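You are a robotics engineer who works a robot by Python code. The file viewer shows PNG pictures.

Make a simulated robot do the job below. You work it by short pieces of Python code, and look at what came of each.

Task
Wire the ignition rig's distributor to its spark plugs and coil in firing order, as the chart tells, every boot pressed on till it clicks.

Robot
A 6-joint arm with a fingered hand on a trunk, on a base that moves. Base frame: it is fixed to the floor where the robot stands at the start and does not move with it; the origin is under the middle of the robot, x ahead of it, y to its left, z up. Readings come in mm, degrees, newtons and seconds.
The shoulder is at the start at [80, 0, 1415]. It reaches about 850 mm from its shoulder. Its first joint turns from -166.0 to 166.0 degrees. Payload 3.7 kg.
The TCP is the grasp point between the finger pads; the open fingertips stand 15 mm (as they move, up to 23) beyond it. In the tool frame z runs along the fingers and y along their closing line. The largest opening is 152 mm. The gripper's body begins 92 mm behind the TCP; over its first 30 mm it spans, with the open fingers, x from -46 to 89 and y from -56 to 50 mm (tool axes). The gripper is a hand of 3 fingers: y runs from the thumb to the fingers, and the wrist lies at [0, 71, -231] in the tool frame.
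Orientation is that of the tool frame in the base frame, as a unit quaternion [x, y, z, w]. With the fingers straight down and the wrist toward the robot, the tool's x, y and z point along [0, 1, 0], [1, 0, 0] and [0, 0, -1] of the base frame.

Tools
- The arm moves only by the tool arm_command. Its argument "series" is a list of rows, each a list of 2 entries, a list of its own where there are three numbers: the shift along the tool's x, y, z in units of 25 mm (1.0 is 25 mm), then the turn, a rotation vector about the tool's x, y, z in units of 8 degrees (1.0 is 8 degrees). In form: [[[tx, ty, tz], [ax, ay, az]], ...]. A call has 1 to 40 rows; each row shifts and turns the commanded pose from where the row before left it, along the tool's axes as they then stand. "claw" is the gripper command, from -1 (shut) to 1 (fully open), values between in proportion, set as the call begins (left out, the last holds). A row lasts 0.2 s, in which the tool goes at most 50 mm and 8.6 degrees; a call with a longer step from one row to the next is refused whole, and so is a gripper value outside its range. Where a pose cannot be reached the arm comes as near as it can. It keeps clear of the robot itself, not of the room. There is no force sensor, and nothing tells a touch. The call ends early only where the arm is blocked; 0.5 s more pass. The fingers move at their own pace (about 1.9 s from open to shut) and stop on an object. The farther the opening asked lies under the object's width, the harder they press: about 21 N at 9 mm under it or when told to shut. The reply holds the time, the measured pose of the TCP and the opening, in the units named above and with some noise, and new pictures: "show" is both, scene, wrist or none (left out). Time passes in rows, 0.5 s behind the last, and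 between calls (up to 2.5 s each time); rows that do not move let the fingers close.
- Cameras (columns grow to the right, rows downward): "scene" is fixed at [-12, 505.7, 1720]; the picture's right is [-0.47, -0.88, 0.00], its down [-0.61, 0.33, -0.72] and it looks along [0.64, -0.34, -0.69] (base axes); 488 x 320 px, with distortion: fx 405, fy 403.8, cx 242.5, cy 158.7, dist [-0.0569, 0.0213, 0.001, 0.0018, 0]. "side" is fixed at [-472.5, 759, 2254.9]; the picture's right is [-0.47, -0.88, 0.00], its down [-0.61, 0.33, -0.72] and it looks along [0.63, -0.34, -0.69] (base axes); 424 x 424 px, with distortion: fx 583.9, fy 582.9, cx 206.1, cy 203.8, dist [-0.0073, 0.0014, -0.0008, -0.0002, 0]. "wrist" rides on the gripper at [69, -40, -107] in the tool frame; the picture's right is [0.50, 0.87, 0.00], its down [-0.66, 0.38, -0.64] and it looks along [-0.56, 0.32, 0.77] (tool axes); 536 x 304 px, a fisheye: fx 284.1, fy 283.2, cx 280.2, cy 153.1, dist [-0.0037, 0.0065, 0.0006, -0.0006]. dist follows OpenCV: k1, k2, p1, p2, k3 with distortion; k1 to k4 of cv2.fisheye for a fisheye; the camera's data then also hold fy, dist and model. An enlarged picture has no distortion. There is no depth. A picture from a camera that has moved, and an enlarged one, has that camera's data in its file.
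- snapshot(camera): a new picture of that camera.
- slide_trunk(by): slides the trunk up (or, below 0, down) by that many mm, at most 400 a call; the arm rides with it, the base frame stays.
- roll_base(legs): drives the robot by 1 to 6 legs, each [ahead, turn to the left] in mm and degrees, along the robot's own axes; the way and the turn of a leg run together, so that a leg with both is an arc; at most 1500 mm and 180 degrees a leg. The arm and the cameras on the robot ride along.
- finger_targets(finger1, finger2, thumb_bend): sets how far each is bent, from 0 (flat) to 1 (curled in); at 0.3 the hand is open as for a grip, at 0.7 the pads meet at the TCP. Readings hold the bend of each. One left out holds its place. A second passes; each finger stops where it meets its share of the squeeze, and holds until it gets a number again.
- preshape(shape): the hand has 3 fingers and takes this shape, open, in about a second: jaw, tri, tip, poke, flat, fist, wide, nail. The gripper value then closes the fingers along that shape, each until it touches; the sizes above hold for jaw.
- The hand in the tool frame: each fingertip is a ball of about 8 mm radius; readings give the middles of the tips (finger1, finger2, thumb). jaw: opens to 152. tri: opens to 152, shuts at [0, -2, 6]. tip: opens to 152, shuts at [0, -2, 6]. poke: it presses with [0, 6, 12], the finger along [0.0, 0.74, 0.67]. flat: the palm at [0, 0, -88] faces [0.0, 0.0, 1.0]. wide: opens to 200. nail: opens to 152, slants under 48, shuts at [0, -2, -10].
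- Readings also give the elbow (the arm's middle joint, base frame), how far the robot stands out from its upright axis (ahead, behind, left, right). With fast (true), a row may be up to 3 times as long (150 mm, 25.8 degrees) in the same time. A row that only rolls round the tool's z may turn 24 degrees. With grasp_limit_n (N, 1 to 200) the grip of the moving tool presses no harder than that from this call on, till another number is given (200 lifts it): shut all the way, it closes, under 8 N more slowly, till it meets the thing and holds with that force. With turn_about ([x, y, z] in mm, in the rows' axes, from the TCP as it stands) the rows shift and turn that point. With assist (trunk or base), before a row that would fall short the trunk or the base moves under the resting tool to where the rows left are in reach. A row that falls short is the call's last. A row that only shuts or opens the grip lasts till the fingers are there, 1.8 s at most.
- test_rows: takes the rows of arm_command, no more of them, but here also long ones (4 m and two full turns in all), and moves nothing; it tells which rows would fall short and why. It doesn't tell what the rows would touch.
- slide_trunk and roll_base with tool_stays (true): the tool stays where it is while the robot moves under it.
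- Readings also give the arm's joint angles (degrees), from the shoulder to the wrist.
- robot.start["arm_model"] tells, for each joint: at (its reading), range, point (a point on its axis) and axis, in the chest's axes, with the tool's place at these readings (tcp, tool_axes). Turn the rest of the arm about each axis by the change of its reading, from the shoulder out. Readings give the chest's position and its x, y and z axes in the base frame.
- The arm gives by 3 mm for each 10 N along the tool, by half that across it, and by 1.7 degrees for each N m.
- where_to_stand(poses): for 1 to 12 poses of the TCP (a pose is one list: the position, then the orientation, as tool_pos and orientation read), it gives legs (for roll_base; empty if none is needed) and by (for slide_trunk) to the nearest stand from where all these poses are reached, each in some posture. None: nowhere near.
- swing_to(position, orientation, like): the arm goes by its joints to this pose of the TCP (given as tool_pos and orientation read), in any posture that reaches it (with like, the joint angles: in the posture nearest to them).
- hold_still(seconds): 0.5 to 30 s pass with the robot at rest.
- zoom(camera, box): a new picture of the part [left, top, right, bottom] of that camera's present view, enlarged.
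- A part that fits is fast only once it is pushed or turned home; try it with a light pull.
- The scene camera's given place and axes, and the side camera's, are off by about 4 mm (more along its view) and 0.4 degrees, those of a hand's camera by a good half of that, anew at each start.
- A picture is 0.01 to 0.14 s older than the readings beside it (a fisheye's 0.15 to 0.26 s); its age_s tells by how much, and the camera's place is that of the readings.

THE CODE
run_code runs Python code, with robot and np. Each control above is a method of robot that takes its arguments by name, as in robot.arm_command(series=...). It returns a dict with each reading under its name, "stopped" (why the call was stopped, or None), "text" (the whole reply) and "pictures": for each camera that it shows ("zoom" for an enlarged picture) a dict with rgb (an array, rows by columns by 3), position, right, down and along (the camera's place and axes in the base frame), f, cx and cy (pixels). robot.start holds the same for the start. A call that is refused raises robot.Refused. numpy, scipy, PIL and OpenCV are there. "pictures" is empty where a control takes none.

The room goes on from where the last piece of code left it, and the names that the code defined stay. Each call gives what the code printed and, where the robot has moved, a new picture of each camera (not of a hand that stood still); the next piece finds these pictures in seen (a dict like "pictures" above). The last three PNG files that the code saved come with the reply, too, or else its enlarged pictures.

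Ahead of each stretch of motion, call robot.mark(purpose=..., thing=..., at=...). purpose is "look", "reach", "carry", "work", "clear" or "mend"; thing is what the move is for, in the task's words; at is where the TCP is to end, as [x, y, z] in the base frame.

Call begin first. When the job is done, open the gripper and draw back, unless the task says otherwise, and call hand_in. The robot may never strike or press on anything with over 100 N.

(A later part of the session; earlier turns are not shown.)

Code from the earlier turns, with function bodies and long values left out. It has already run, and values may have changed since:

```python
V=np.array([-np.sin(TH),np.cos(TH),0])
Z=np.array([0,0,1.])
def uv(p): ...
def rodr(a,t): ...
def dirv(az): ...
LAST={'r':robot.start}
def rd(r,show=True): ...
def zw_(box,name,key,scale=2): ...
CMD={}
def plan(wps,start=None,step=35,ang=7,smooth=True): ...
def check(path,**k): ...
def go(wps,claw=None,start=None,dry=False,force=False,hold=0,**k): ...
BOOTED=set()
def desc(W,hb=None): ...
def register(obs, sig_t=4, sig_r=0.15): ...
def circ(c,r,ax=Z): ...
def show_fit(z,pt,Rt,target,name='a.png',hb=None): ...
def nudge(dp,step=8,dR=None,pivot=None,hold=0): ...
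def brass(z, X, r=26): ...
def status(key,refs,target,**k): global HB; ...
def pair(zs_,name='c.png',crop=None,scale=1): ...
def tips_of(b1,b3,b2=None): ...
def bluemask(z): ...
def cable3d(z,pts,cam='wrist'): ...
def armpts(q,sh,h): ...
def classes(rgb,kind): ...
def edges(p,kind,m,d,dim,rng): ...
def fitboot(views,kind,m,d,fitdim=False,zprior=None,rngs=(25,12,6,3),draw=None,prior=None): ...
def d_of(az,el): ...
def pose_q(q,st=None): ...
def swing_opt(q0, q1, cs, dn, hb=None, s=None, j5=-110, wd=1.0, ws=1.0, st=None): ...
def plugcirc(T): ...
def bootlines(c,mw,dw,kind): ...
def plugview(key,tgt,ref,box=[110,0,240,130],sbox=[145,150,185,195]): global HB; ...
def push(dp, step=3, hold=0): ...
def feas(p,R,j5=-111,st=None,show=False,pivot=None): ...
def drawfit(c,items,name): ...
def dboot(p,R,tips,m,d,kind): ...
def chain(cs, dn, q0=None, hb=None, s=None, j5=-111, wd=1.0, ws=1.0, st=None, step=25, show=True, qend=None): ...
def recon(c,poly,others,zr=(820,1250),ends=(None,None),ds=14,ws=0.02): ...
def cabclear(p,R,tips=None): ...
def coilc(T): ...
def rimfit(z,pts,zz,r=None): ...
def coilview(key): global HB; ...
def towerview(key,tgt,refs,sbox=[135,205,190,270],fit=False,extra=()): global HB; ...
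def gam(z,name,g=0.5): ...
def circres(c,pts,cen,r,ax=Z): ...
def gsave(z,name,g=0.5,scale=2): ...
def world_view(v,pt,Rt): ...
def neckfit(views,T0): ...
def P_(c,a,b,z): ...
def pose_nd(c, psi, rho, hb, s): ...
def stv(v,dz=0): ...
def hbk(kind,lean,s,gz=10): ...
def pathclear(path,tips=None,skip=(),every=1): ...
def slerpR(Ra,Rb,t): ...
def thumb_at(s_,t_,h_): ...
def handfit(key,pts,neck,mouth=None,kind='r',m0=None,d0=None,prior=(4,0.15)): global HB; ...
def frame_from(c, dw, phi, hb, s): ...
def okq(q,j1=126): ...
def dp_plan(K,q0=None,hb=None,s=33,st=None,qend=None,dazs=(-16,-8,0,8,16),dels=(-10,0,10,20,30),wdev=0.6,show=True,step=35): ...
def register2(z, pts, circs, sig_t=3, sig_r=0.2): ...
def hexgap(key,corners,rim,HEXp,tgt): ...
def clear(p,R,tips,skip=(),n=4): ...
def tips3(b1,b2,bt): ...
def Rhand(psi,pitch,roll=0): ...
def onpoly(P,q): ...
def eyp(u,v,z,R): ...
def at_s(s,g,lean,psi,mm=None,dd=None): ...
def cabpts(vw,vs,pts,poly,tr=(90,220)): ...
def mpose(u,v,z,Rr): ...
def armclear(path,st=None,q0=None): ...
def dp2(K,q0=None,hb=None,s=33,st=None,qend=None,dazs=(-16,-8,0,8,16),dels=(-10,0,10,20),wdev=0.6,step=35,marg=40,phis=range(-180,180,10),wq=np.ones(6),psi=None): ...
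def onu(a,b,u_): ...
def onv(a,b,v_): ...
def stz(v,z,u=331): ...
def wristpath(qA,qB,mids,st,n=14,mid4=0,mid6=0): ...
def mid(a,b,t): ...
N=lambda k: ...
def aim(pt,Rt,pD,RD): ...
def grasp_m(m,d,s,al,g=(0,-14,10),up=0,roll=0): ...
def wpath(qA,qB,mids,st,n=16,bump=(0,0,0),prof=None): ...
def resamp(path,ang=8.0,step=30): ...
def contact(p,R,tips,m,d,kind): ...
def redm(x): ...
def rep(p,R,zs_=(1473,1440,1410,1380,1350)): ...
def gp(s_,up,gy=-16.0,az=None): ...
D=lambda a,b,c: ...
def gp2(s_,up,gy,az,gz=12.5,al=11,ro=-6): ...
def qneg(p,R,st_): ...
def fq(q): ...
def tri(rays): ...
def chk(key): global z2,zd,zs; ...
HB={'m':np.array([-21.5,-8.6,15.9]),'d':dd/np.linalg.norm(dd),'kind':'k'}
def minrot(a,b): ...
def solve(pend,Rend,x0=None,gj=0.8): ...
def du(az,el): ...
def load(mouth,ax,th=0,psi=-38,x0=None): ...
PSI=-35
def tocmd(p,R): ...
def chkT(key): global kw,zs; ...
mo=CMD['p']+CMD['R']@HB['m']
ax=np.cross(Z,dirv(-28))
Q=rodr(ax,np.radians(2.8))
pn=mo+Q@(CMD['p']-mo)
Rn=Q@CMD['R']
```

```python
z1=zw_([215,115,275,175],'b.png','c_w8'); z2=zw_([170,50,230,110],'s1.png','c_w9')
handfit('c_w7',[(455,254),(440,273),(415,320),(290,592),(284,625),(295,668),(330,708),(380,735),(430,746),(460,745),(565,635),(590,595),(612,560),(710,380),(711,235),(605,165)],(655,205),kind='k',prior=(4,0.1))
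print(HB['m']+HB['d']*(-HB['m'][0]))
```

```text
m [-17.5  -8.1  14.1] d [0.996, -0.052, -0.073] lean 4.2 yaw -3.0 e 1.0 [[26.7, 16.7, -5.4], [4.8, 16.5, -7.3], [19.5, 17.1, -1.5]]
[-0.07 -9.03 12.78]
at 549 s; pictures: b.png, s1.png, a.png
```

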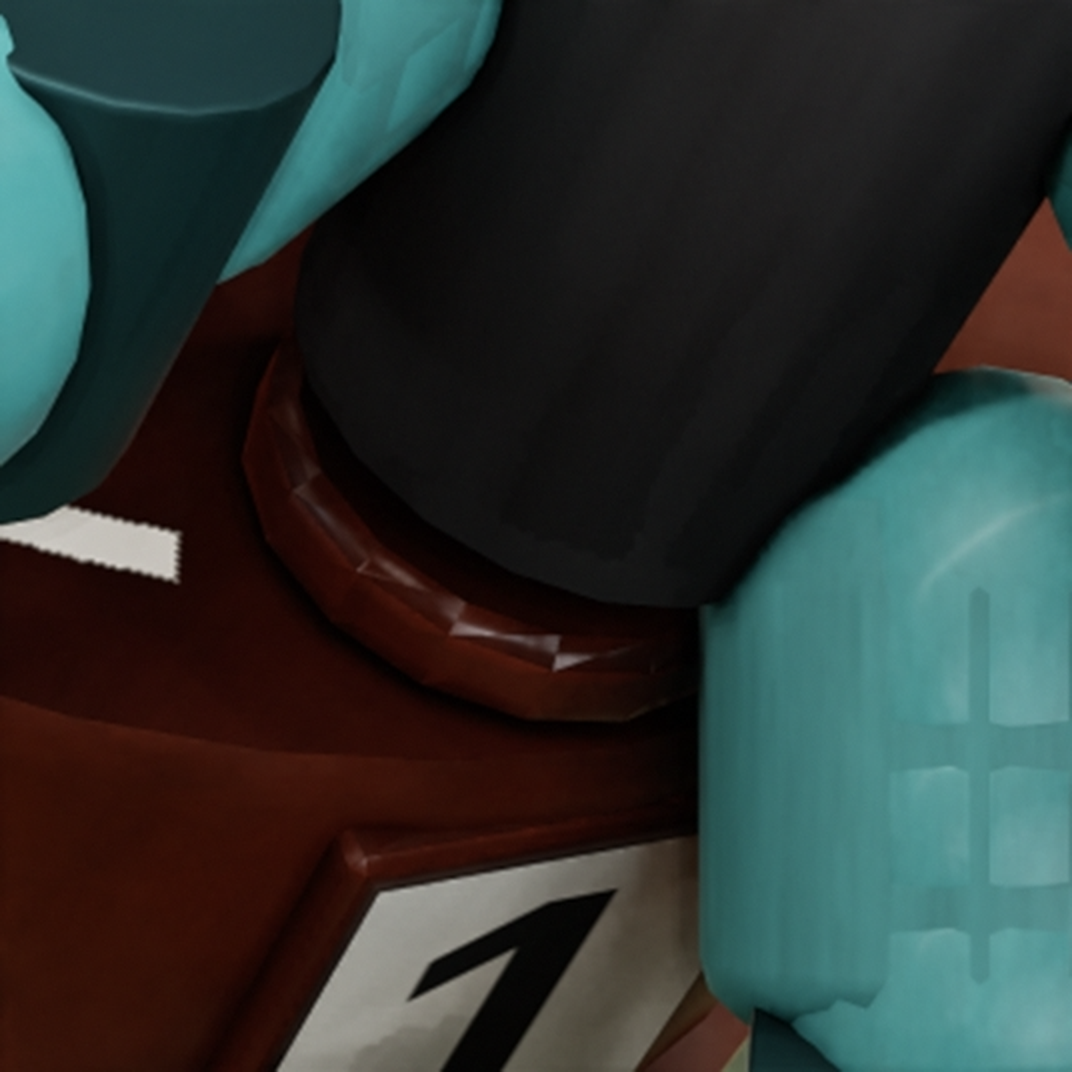

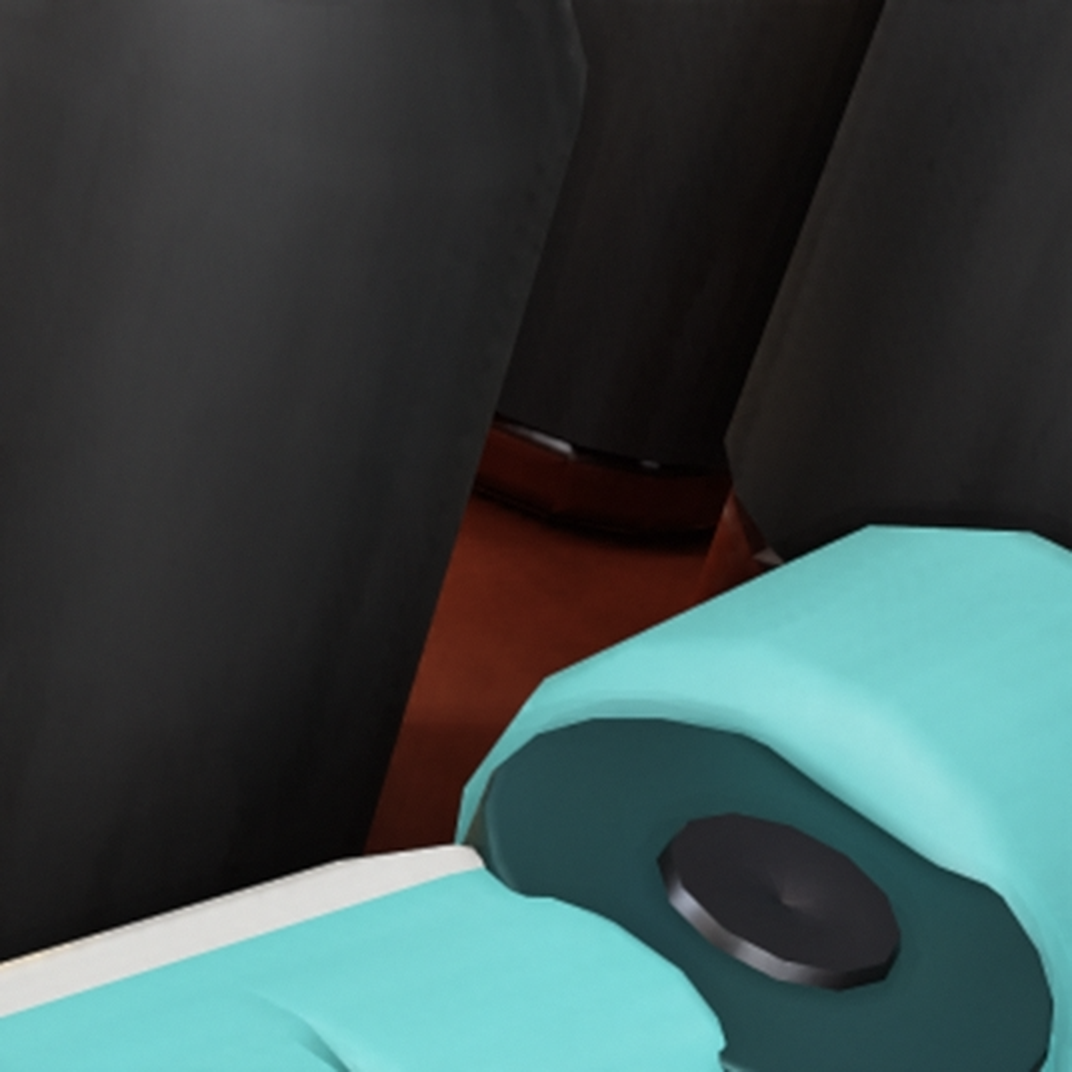

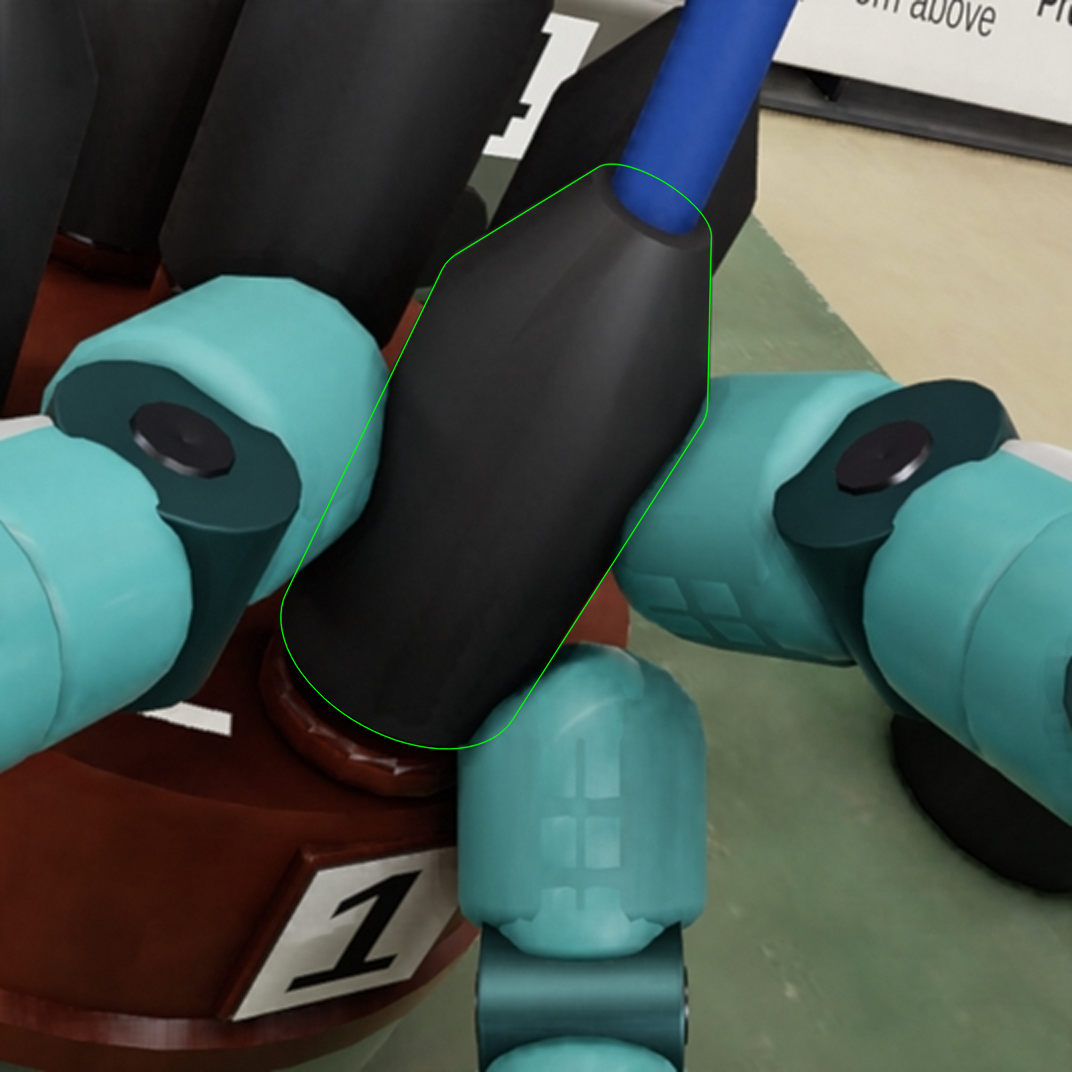

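```python
robot.mark(purpose='mend',thing='grip the black boot of lead 1 higher to press it home',at=(CMD['p']+Z*19).round().tolist())
if push(Z*9.5,step=4):
    r=robot.finger_targets(finger1=0.66,finger2=0.645,thumb_bend=0.585); LAST['r']=r; rd(r)
    kw=zw_([190,40,350,200],'b.png','c_x0')
    if push(Z*9.5,step=4): chkT('c_x1')
```

```text
rows 3 nan 0 min [  18.   -9.   63. -101.  -72. -141.] max [  18.   -8.   67. -100.  -71. -139.] end [  18.   -9.   67. -100.  -71. -141.] maxstep 1.0
t 549.8 stop None pos [506.1, 410.7, 935.0] uv [614.55 217.13 935.  ] q [17.4, -9.1, 0.0, 67.4, -99.3, -71.3, -141.9] bend [0.68, 0.67, 0.65] tips [[9.3, 6.0, 5.8], [-13.6, 7.1, 6.8], [-0.5, -25.3, 10.4]] w 17.9 chest [305.5, 147.1, 1463.0] base [308.1, 150.5, 110.7]
   err uv [-0.04, 0.92, -1.74] rot(tool) [0.04, -0.23, -0.32]
t 550.7 stop None pos [507.4, 409.8, 937.1] uv [615.47 215.85 937.1 ] q [17.7, -9.2, 0.0, 67.5, -99.6, -71.2, -142.0] bend [0.65, 0.64, 0.58] tips [[15.1, 7.9, 6.2], [-16.5, 10.3, 6.7], [0.2, -33.4, 7.2]] w 29.3 chest [305.2, 145.8, 1462.9] base [308.1, 150.5, 110.7]
rows 3 nan 0 min [  18.  -10.   67. -100.  -71. -144.] max [  18.   -9.   71.  -99.  -71. -141.] end [  18.  -10.   71.  -99.  -71. -144.] maxstep 1.0
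t 551.7 stop None pos [507.1, 408.9, 947.6] uv [614.88 215.1  947.6 ] q [17.4, -10.5, 0.0, 71.6, -98.5, -71.0, -144.9] bend [0.66, 0.64, 0.58] tips [[14.5, 7.7, 5.4], [-16.5, 10.3, 6.7], [0.1, -30.9, 5.4]] w 27.0 chest [305.4, 145.8, 1462.9] base [308.1, 150.5, 110.7]
   err uv [0.29, -1.11, 1.36] rot(tool) [0.04, -0.07, -0.3]
at 552 s; pictures: scene, wrist, side, b.png, w.png, a.png
```

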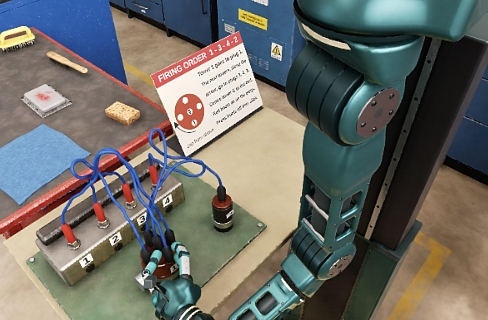

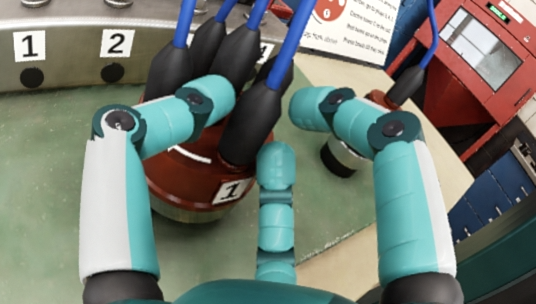

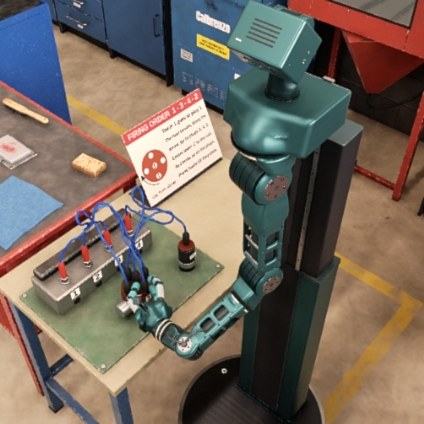

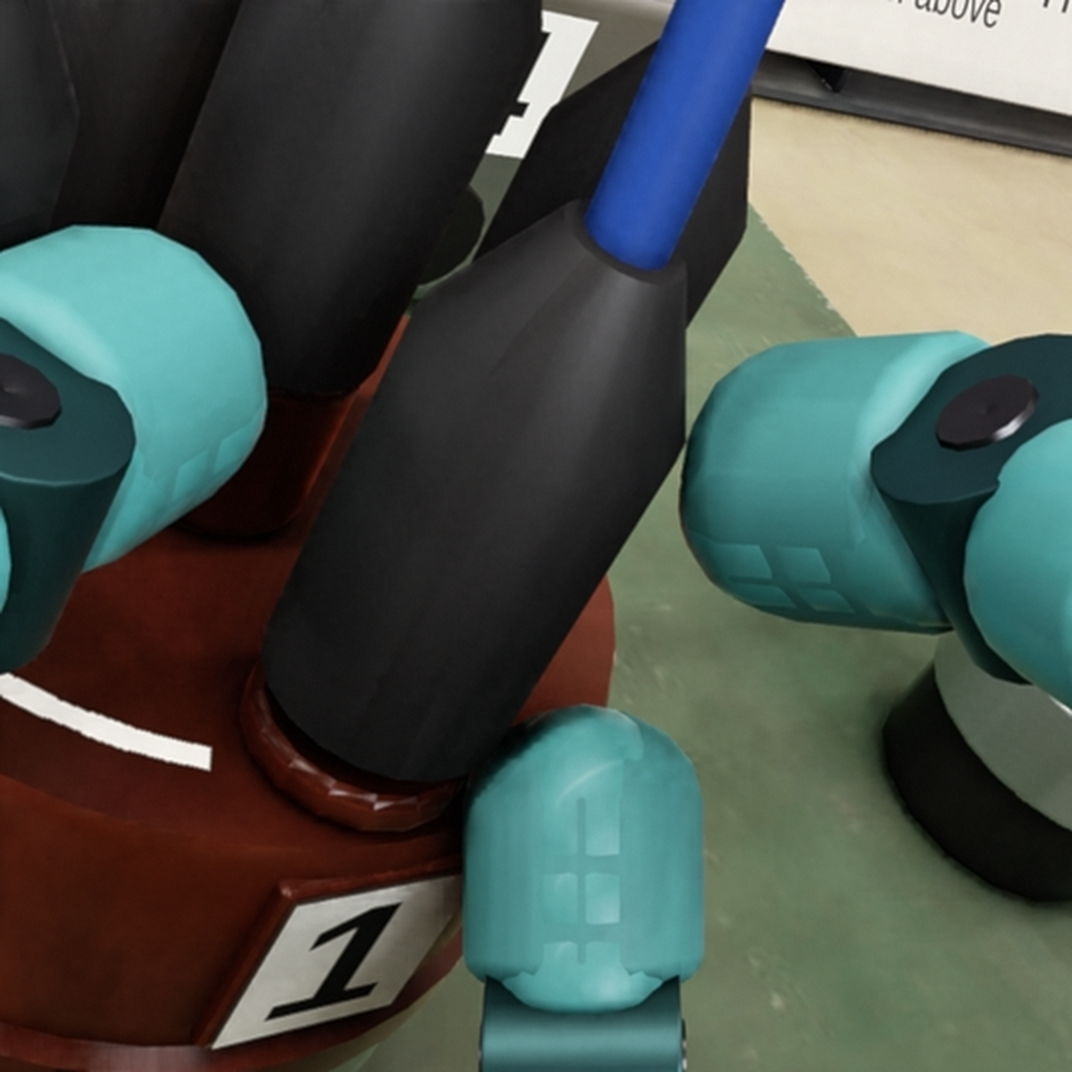

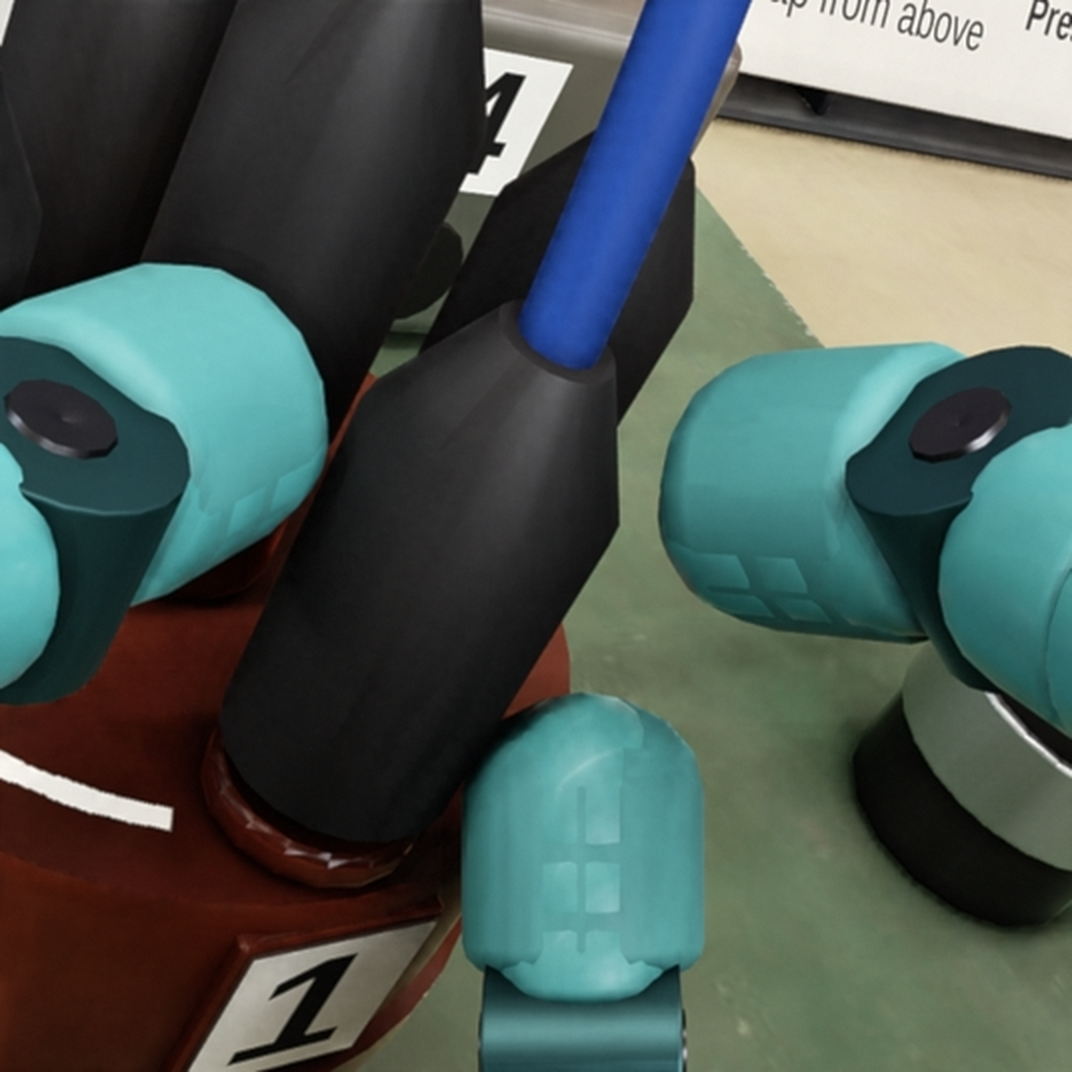

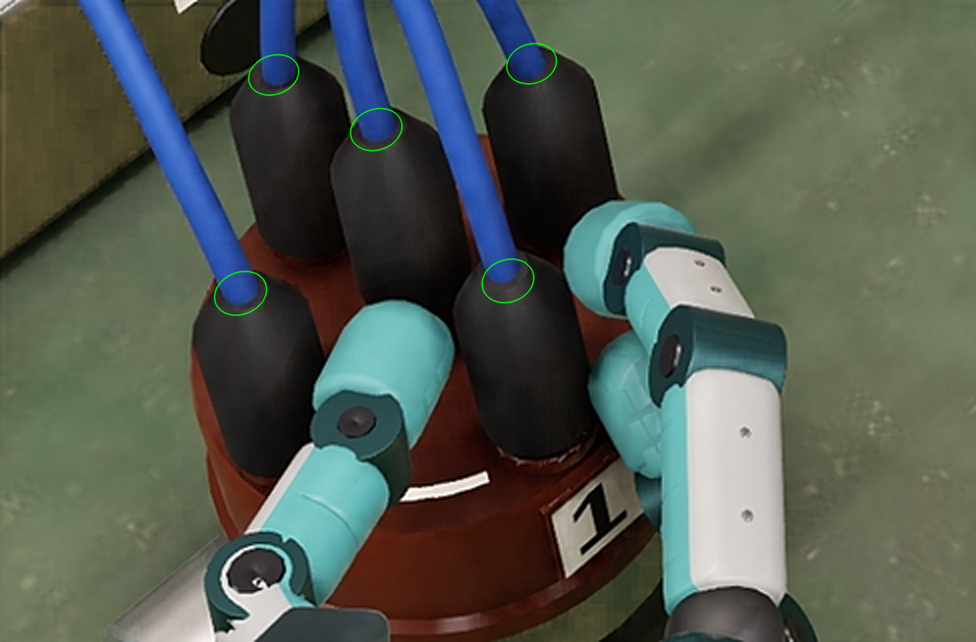

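```python
handfit('c_x1',[(375,382),(358,403),(295,545),(226,700),(219,728),(232,772),(270,812),(320,838),(375,845),(420,832),(505,715),(560,620),(618,525),(616,365),(510,302)],(561,341),kind='k',m0=np.array([-29,-9,13.]),prior=(4,0.1))
print(HB['m']+HB['d']*(-HB['m'][0]))
```

```text
m [-30.   -8.6  13.2] d [0.997, -0.056, -0.048] lean 2.8 yaw -3.2 e 0.88 [[43.9, 19.7, -5.6], [12.7, 20.5, -5.8], [31.7, 21.5, -6.3]]
[ -0.08 -10.34  11.75]
at 552 s; pictures: a.png
```

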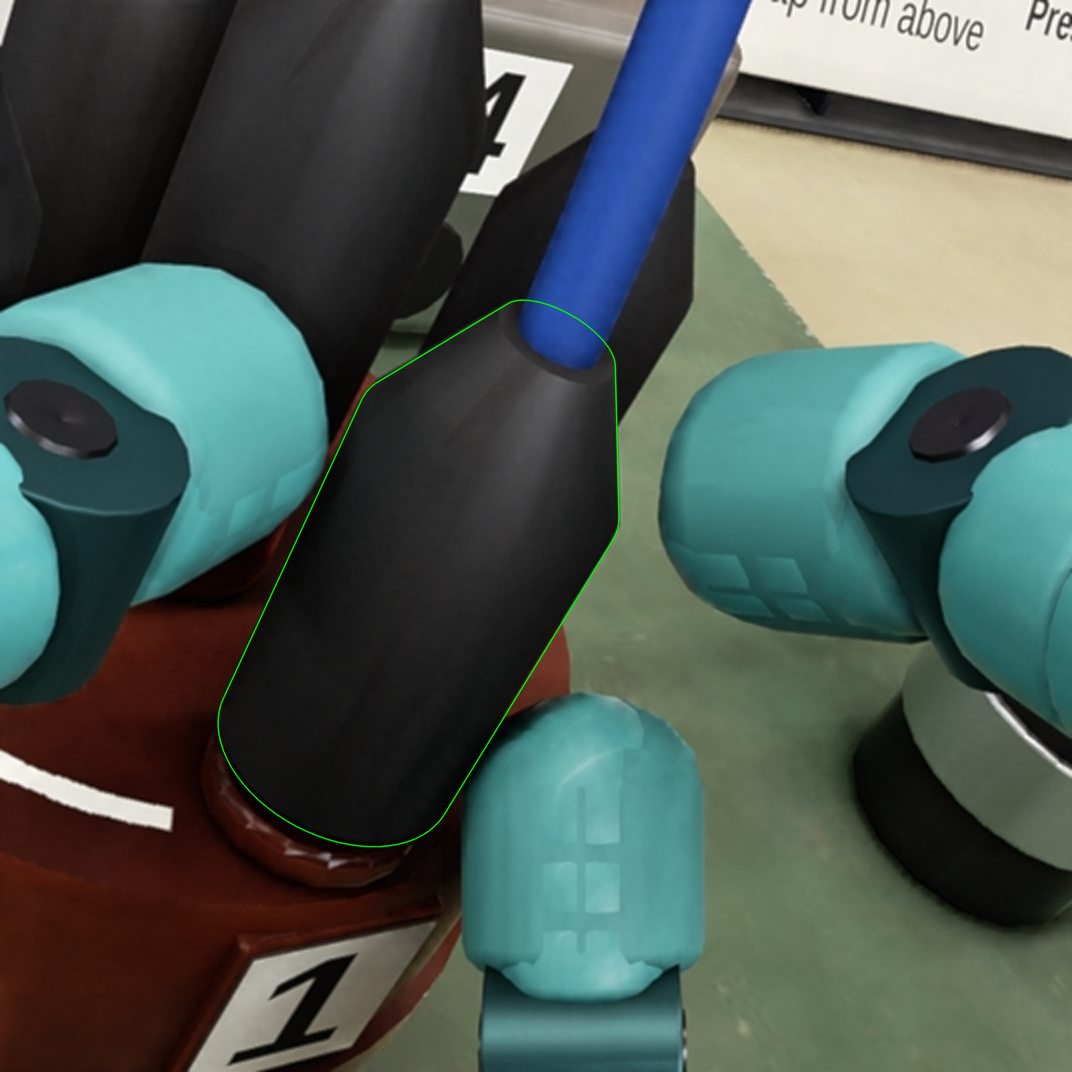

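```python
r=robot.finger_targets(finger1=0.715,finger2=0.70,thumb_bend=0.74); LAST['r']=r; rd(r)
kw=zw_([190,40,350,200],'b.png','c_x2')
robot.mark(purpose='work',thing='press black boot of lead 1 home on tower 1',at=(CMD['p']-Z*4).round().tolist())
if r['fingertips'][2][1]<-20 and push(-Z*11,step=2.8): chkT('c_x3')
```

```text
t 552.7 stop None pos [505.6, 411.5, 948.4] uv [614.34 218.05 948.4 ] q [17.2, -10.4, 0.0, 71.6, -98.4, -71.1, -145.0] bend [0.69, 0.65, 0.65] tips [[8.2, 5.6, 7.2], [-12.0, 8.2, 10.0], [0.1, -25.8, 10.5]] w 17.0 chest [304.8, 146.0, 1462.9] base [308.1, 150.5, 110.7]
rows 4 nan 0 min [  18.  -10.   67. -100.  -71. -144.] max [  18.   -9.   71.  -99.  -71. -141.] end [  18.   -9.   67. -100.  -71. -141.] maxstep 1.0
t 553.9 stop None pos [505.4, 410.8, 941.7] uv [613.92 217.46 941.7 ] q [16.9, -9.0, 0.0, 67.5, -99.7, -72.3, -142.3] bend [0.69, 0.67, 0.65] tips [[8.2, 5.6, 7.2], [-11.2, 5.7, 9.1], [0.1, -26.4, 11.0]] w 18.1 chest [304.9, 144.6, 1461.9] base [308.1, 150.5, 110.7]
   err uv [-0.67, 1.25, 6.46] rot(tool) [-0.07, 0.67, 0.3]
at 554 s; pictures: scene, wrist, side, b.png, w.png, a.png
```

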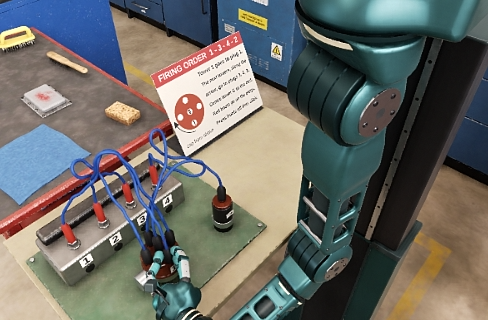

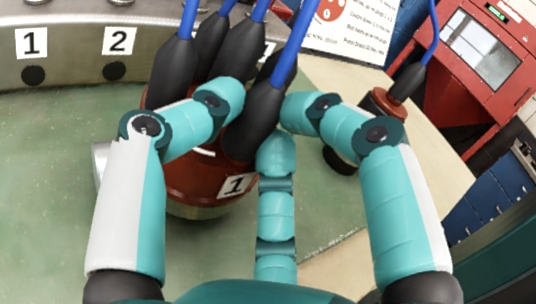

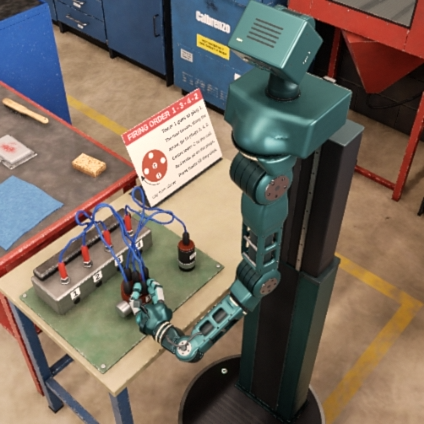

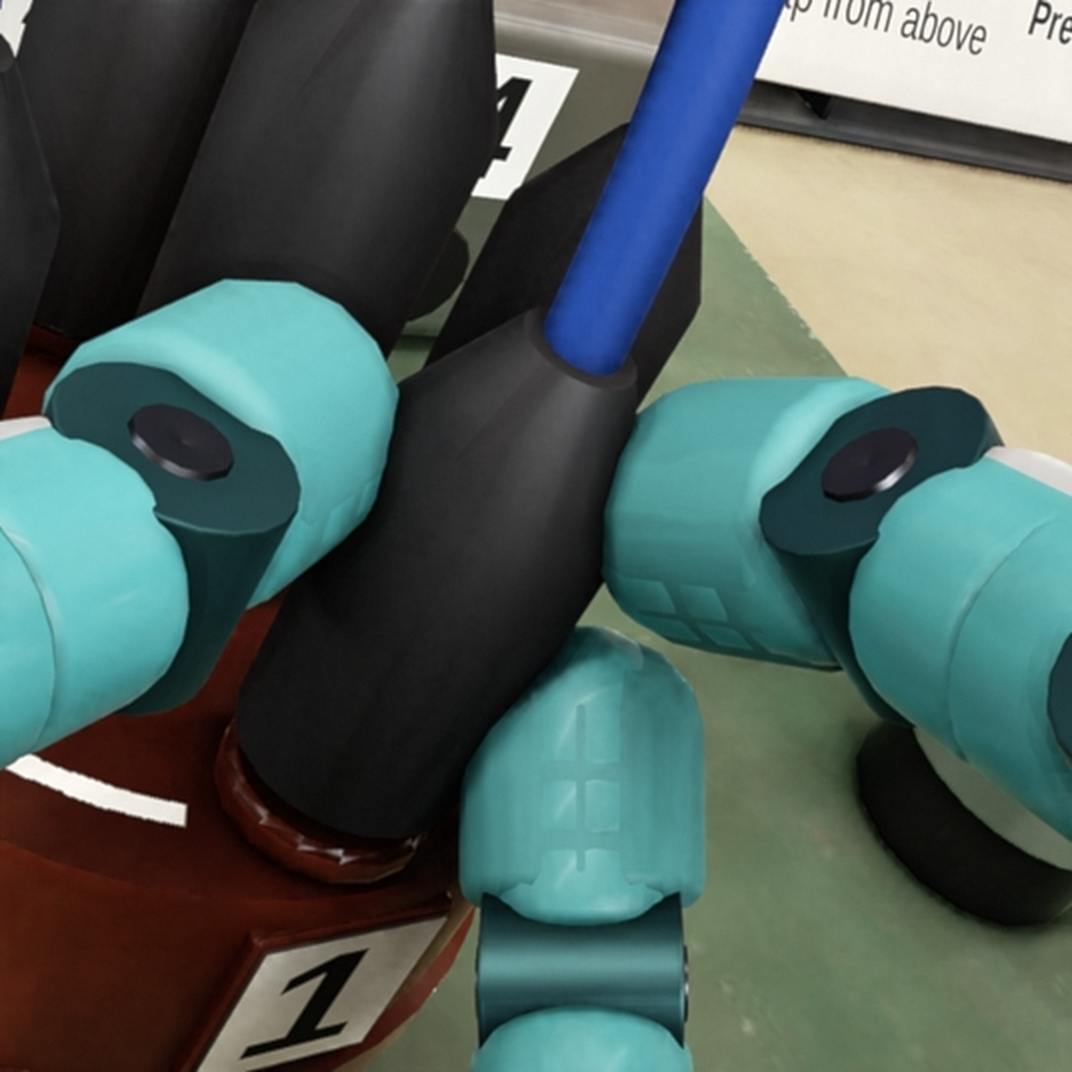

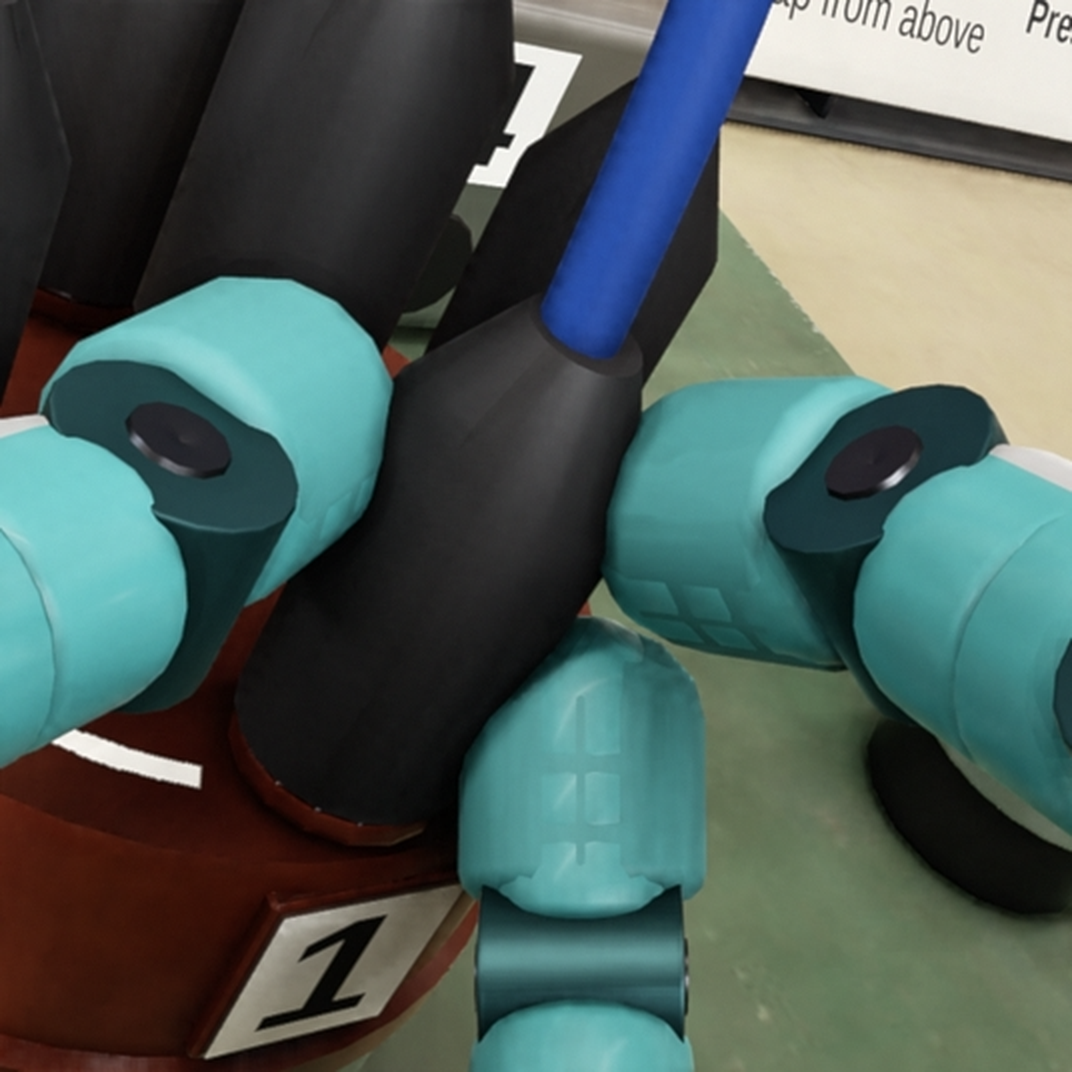

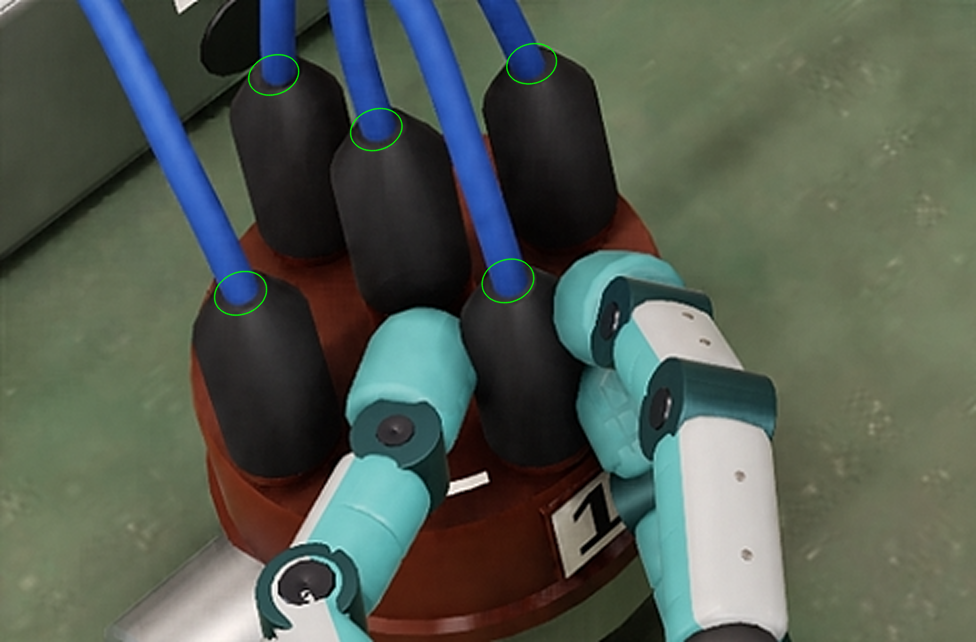

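```python
robot.mark(purpose='work',thing='light pull on black boot of lead 1',at=(CMD['p']+Z*12).round().tolist())
if push(Z*12,step=3): chkT('c_x4'); z1=zw_([210,130,270,190],'b.png','c_x5')
```

```text
rows 4 nan 0 min [  18.  -10.   67. -100.  -71. -145.] max [  18.   -9.   71.  -99.  -71. -141.] end [  18.  -10.   71.  -99.  -71. -145.] maxstep 1.0
t 555.1 stop None pos [504.7, 410.2, 944.5] uv [613.06 217.13 944.5 ] q [17.0, -10.4, 0.0, 71.5, -97.8, -71.2, -145.2] bend [0.69, 0.66, 0.65] tips [[7.8, 5.0, 6.5], [-10.9, 6.8, 8.6], [0.1, -26.4, 11.0]] w 17.1 chest [306.7, 145.7, 1462.8] base [308.1, 150.5, 110.7]
   err uv [-1.53, 0.92, -2.74] rot(tool) [-0.15, -0.42, -0.67]
at 555 s; pictures: scene, wrist, side, w.png, a.png, b.png
```

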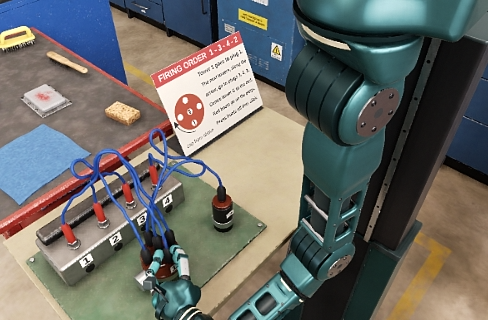

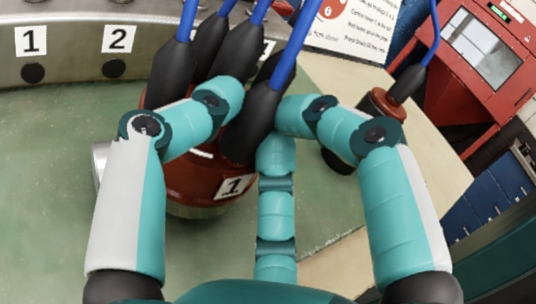

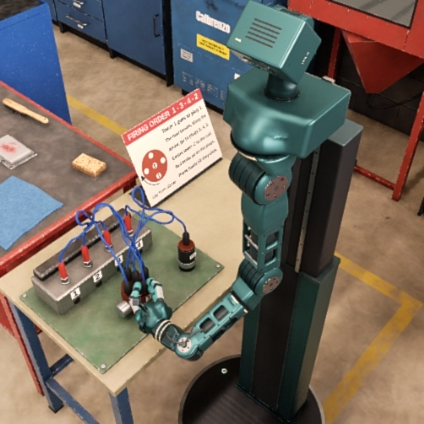

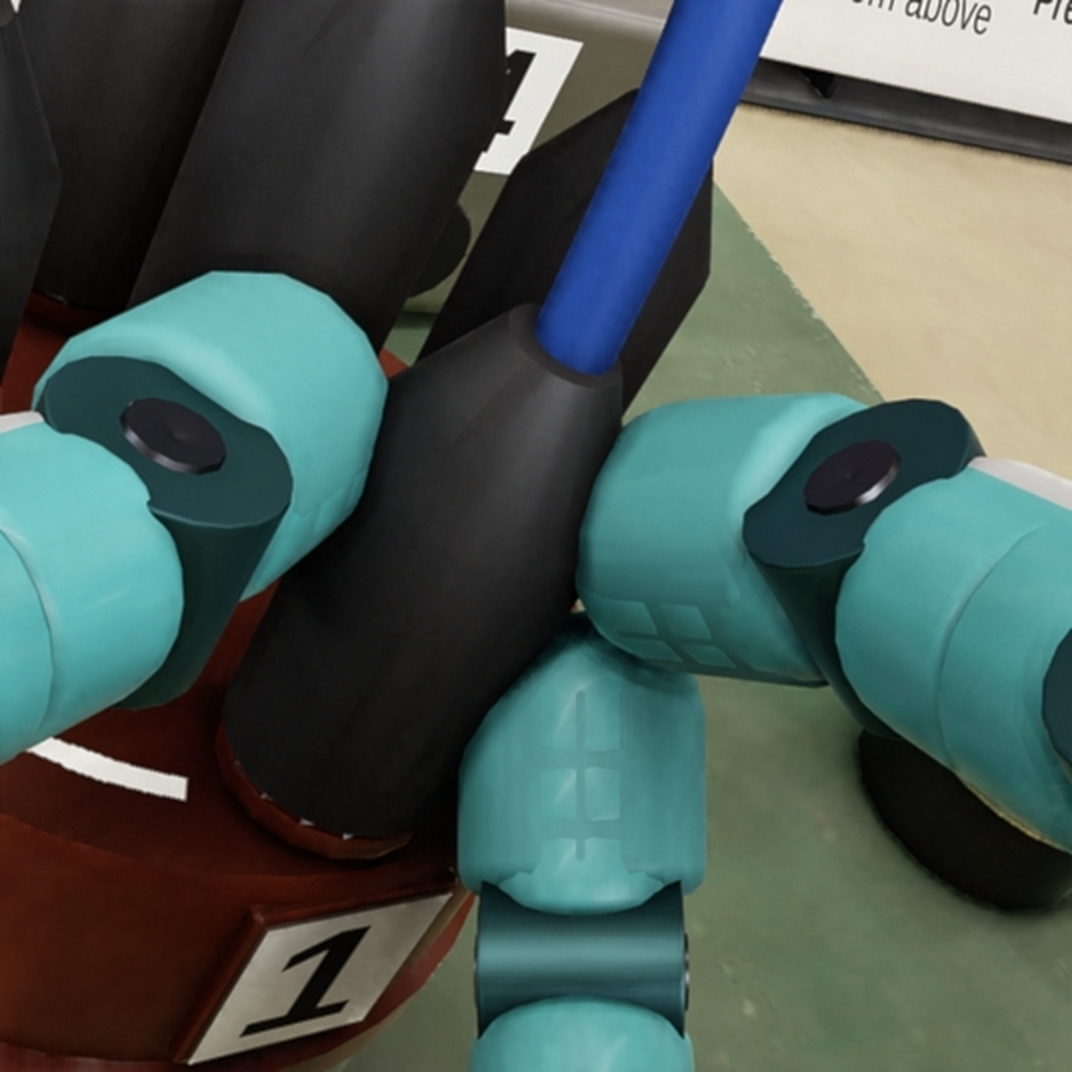

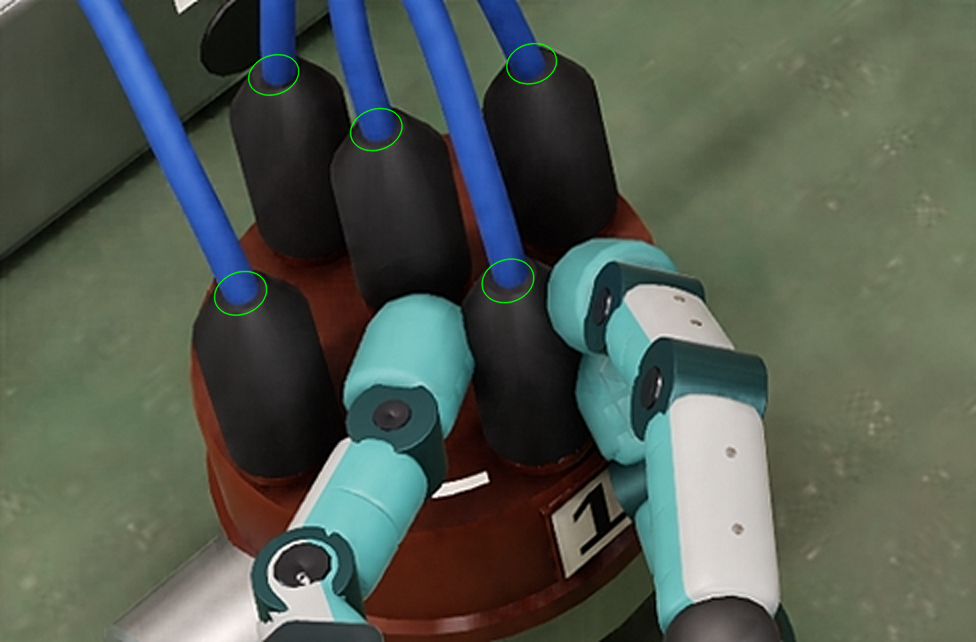

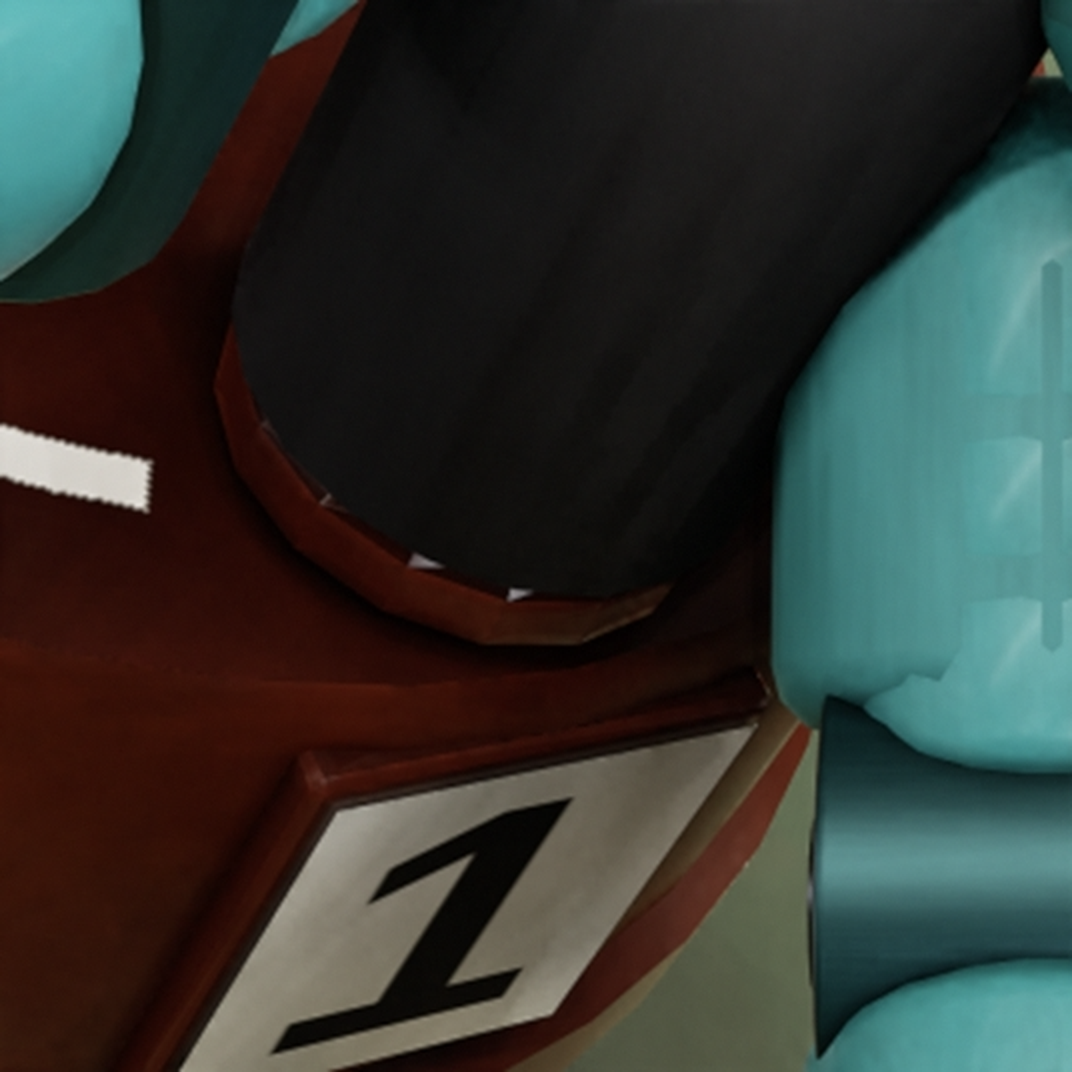

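```python
BOOTED.add('T1')
bk=-dirv(PSI); R1=CMD['R']; p1=CMD['p']-Z*3.5
pF=p1+bk*175+V*25+Z*45; RF=slerpR(R1,Rhand(-45,8),1.0)
tipsF=[[73,42,6],[-73,42,6],[0,-84,6]]
W1=[(p1+bk*30+Z*2,R1,12),(p1+bk*85+Z*18,slerpR(R1,RF,0.3),25)]; W2=[(pF,RF,18)]
pa=plan(W1,(p1,R1)); pb=plan(W2,pa[-1]); check(pa+pb[1:]); print(pathclear(pa[1:],tips=tips3(0.66,0.65,0.585))[:4]); print([clear(p,R,tipsF,n=2) for p,R in pb]); print(uv(pF).round())
robot.mark(purpose='clear',thing='black boot of lead 1 on tower 1',at=pF.round().tolist())
if push(-Z*3.5,step=3.5):
    r=robot.finger_targets(finger1=0.655,finger2=0.645,thumb_bend=0.585); LAST['r']=r; rd(r)
    if go(W1,start=(CMD['p'],CMD['R'])):
        kw=zw_([200,0,360,160],'w.png','c_y1')
```

```text
rows 12 nan 0 min [ -11.  -10.   58.  -99. -104. -154.] max [  17.   13.   70.  -78.  -71. -143.] end [ -11.   13.   58.  -78. -104. -154.] maxstep 5.0
[('T1', (5.0, 0)), ('cap', (11.2, 0)), ('T3', (16.6, 0)), ('TC', (23.5, 0))]
[{'chart': 44.0, 'table': 55.4}, {'chart': 44.0, 'table': 59.9}, {'chart': 44.0, 'table': 64.3}, {'chart': 44.0, 'table': 68.8}, {'chart': 44.0, 'table': 73.2}, {'chart': 44.0, 'table': 77.7}, {'chart': 44.0, 'table': 82.2}, {'chart': 44.0, 'table': 86.6}]
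[471. 342. 989.]
rows 1 nan 0 min [  17.  -10.   70.  -99.  -71. -144.] max [  17.  -10.   71.  -99.  -71. -143.] end [  17.  -10.   70.  -99.  -71. -143.] maxstep 1.0
t 555.7 stop None pos [504.6, 410.1, 944.2] uv [612.93 217.07 944.2 ] q [16.9, -10.0, 0.0, 70.3, -98.4, -71.6, -144.4] bend [0.7, 0.67, 0.65] tips [[8.6, 4.8, 5.8], [-11.8, 5.6, 9.2], [0.1, -26.4, 11.0]] w 17.0 chest [307.8, 144.8, 1462.3] base [308.1, 150.5, 110.7]
   err uv [-1.66, 0.86, 0.46] rot(tool) [-0.03, 0.11, -0.35]
t 557.0 stop None pos [504.9, 410.4, 943.9] uv [613.31 217.25 943.9 ] q [16.9, -9.9, 0.0, 70.1, -98.6, -71.6, -144.1] bend [0.65, 0.64, 0.58] tips [[15.9, 9.3, 6.6], [-17.2, 9.2, 7.2], [0.2, -32.2, 6.9]] w 28.5 chest [304.4, 146.3, 1462.7] base [308.1, 150.5, 110.7]
rows 5 nan 0 min [  -2.  -10.   70.  -99.  -90. -151.] max [  18.   -4.   70.  -87.  -71. -143.] end [  -2.   -4.   70.  -87.  -90. -151.] maxstep 5.0
t 558.5 stop None pos [423.8, 434.4, 960.7] uv [544.96 267.07 960.7 ] q [-2.0, -3.8, 0.0, 70.2, -86.4, -89.8, -151.1] bend [0.65, 0.64, 0.58] tips [[15.9, 9.3, 6.6], [-17.2, 9.2, 7.2], [0.2, -31.8, 5.5]] w 28.3 chest [304.4, 146.1, 1462.7] base [308.1, 150.5, 110.7]
   err uv [0.0, 2.1, -1.04] rot(tool) [0.36, -0.1, -0.2]
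at 558 s; pictures: scene, wrist, side, w.png
```

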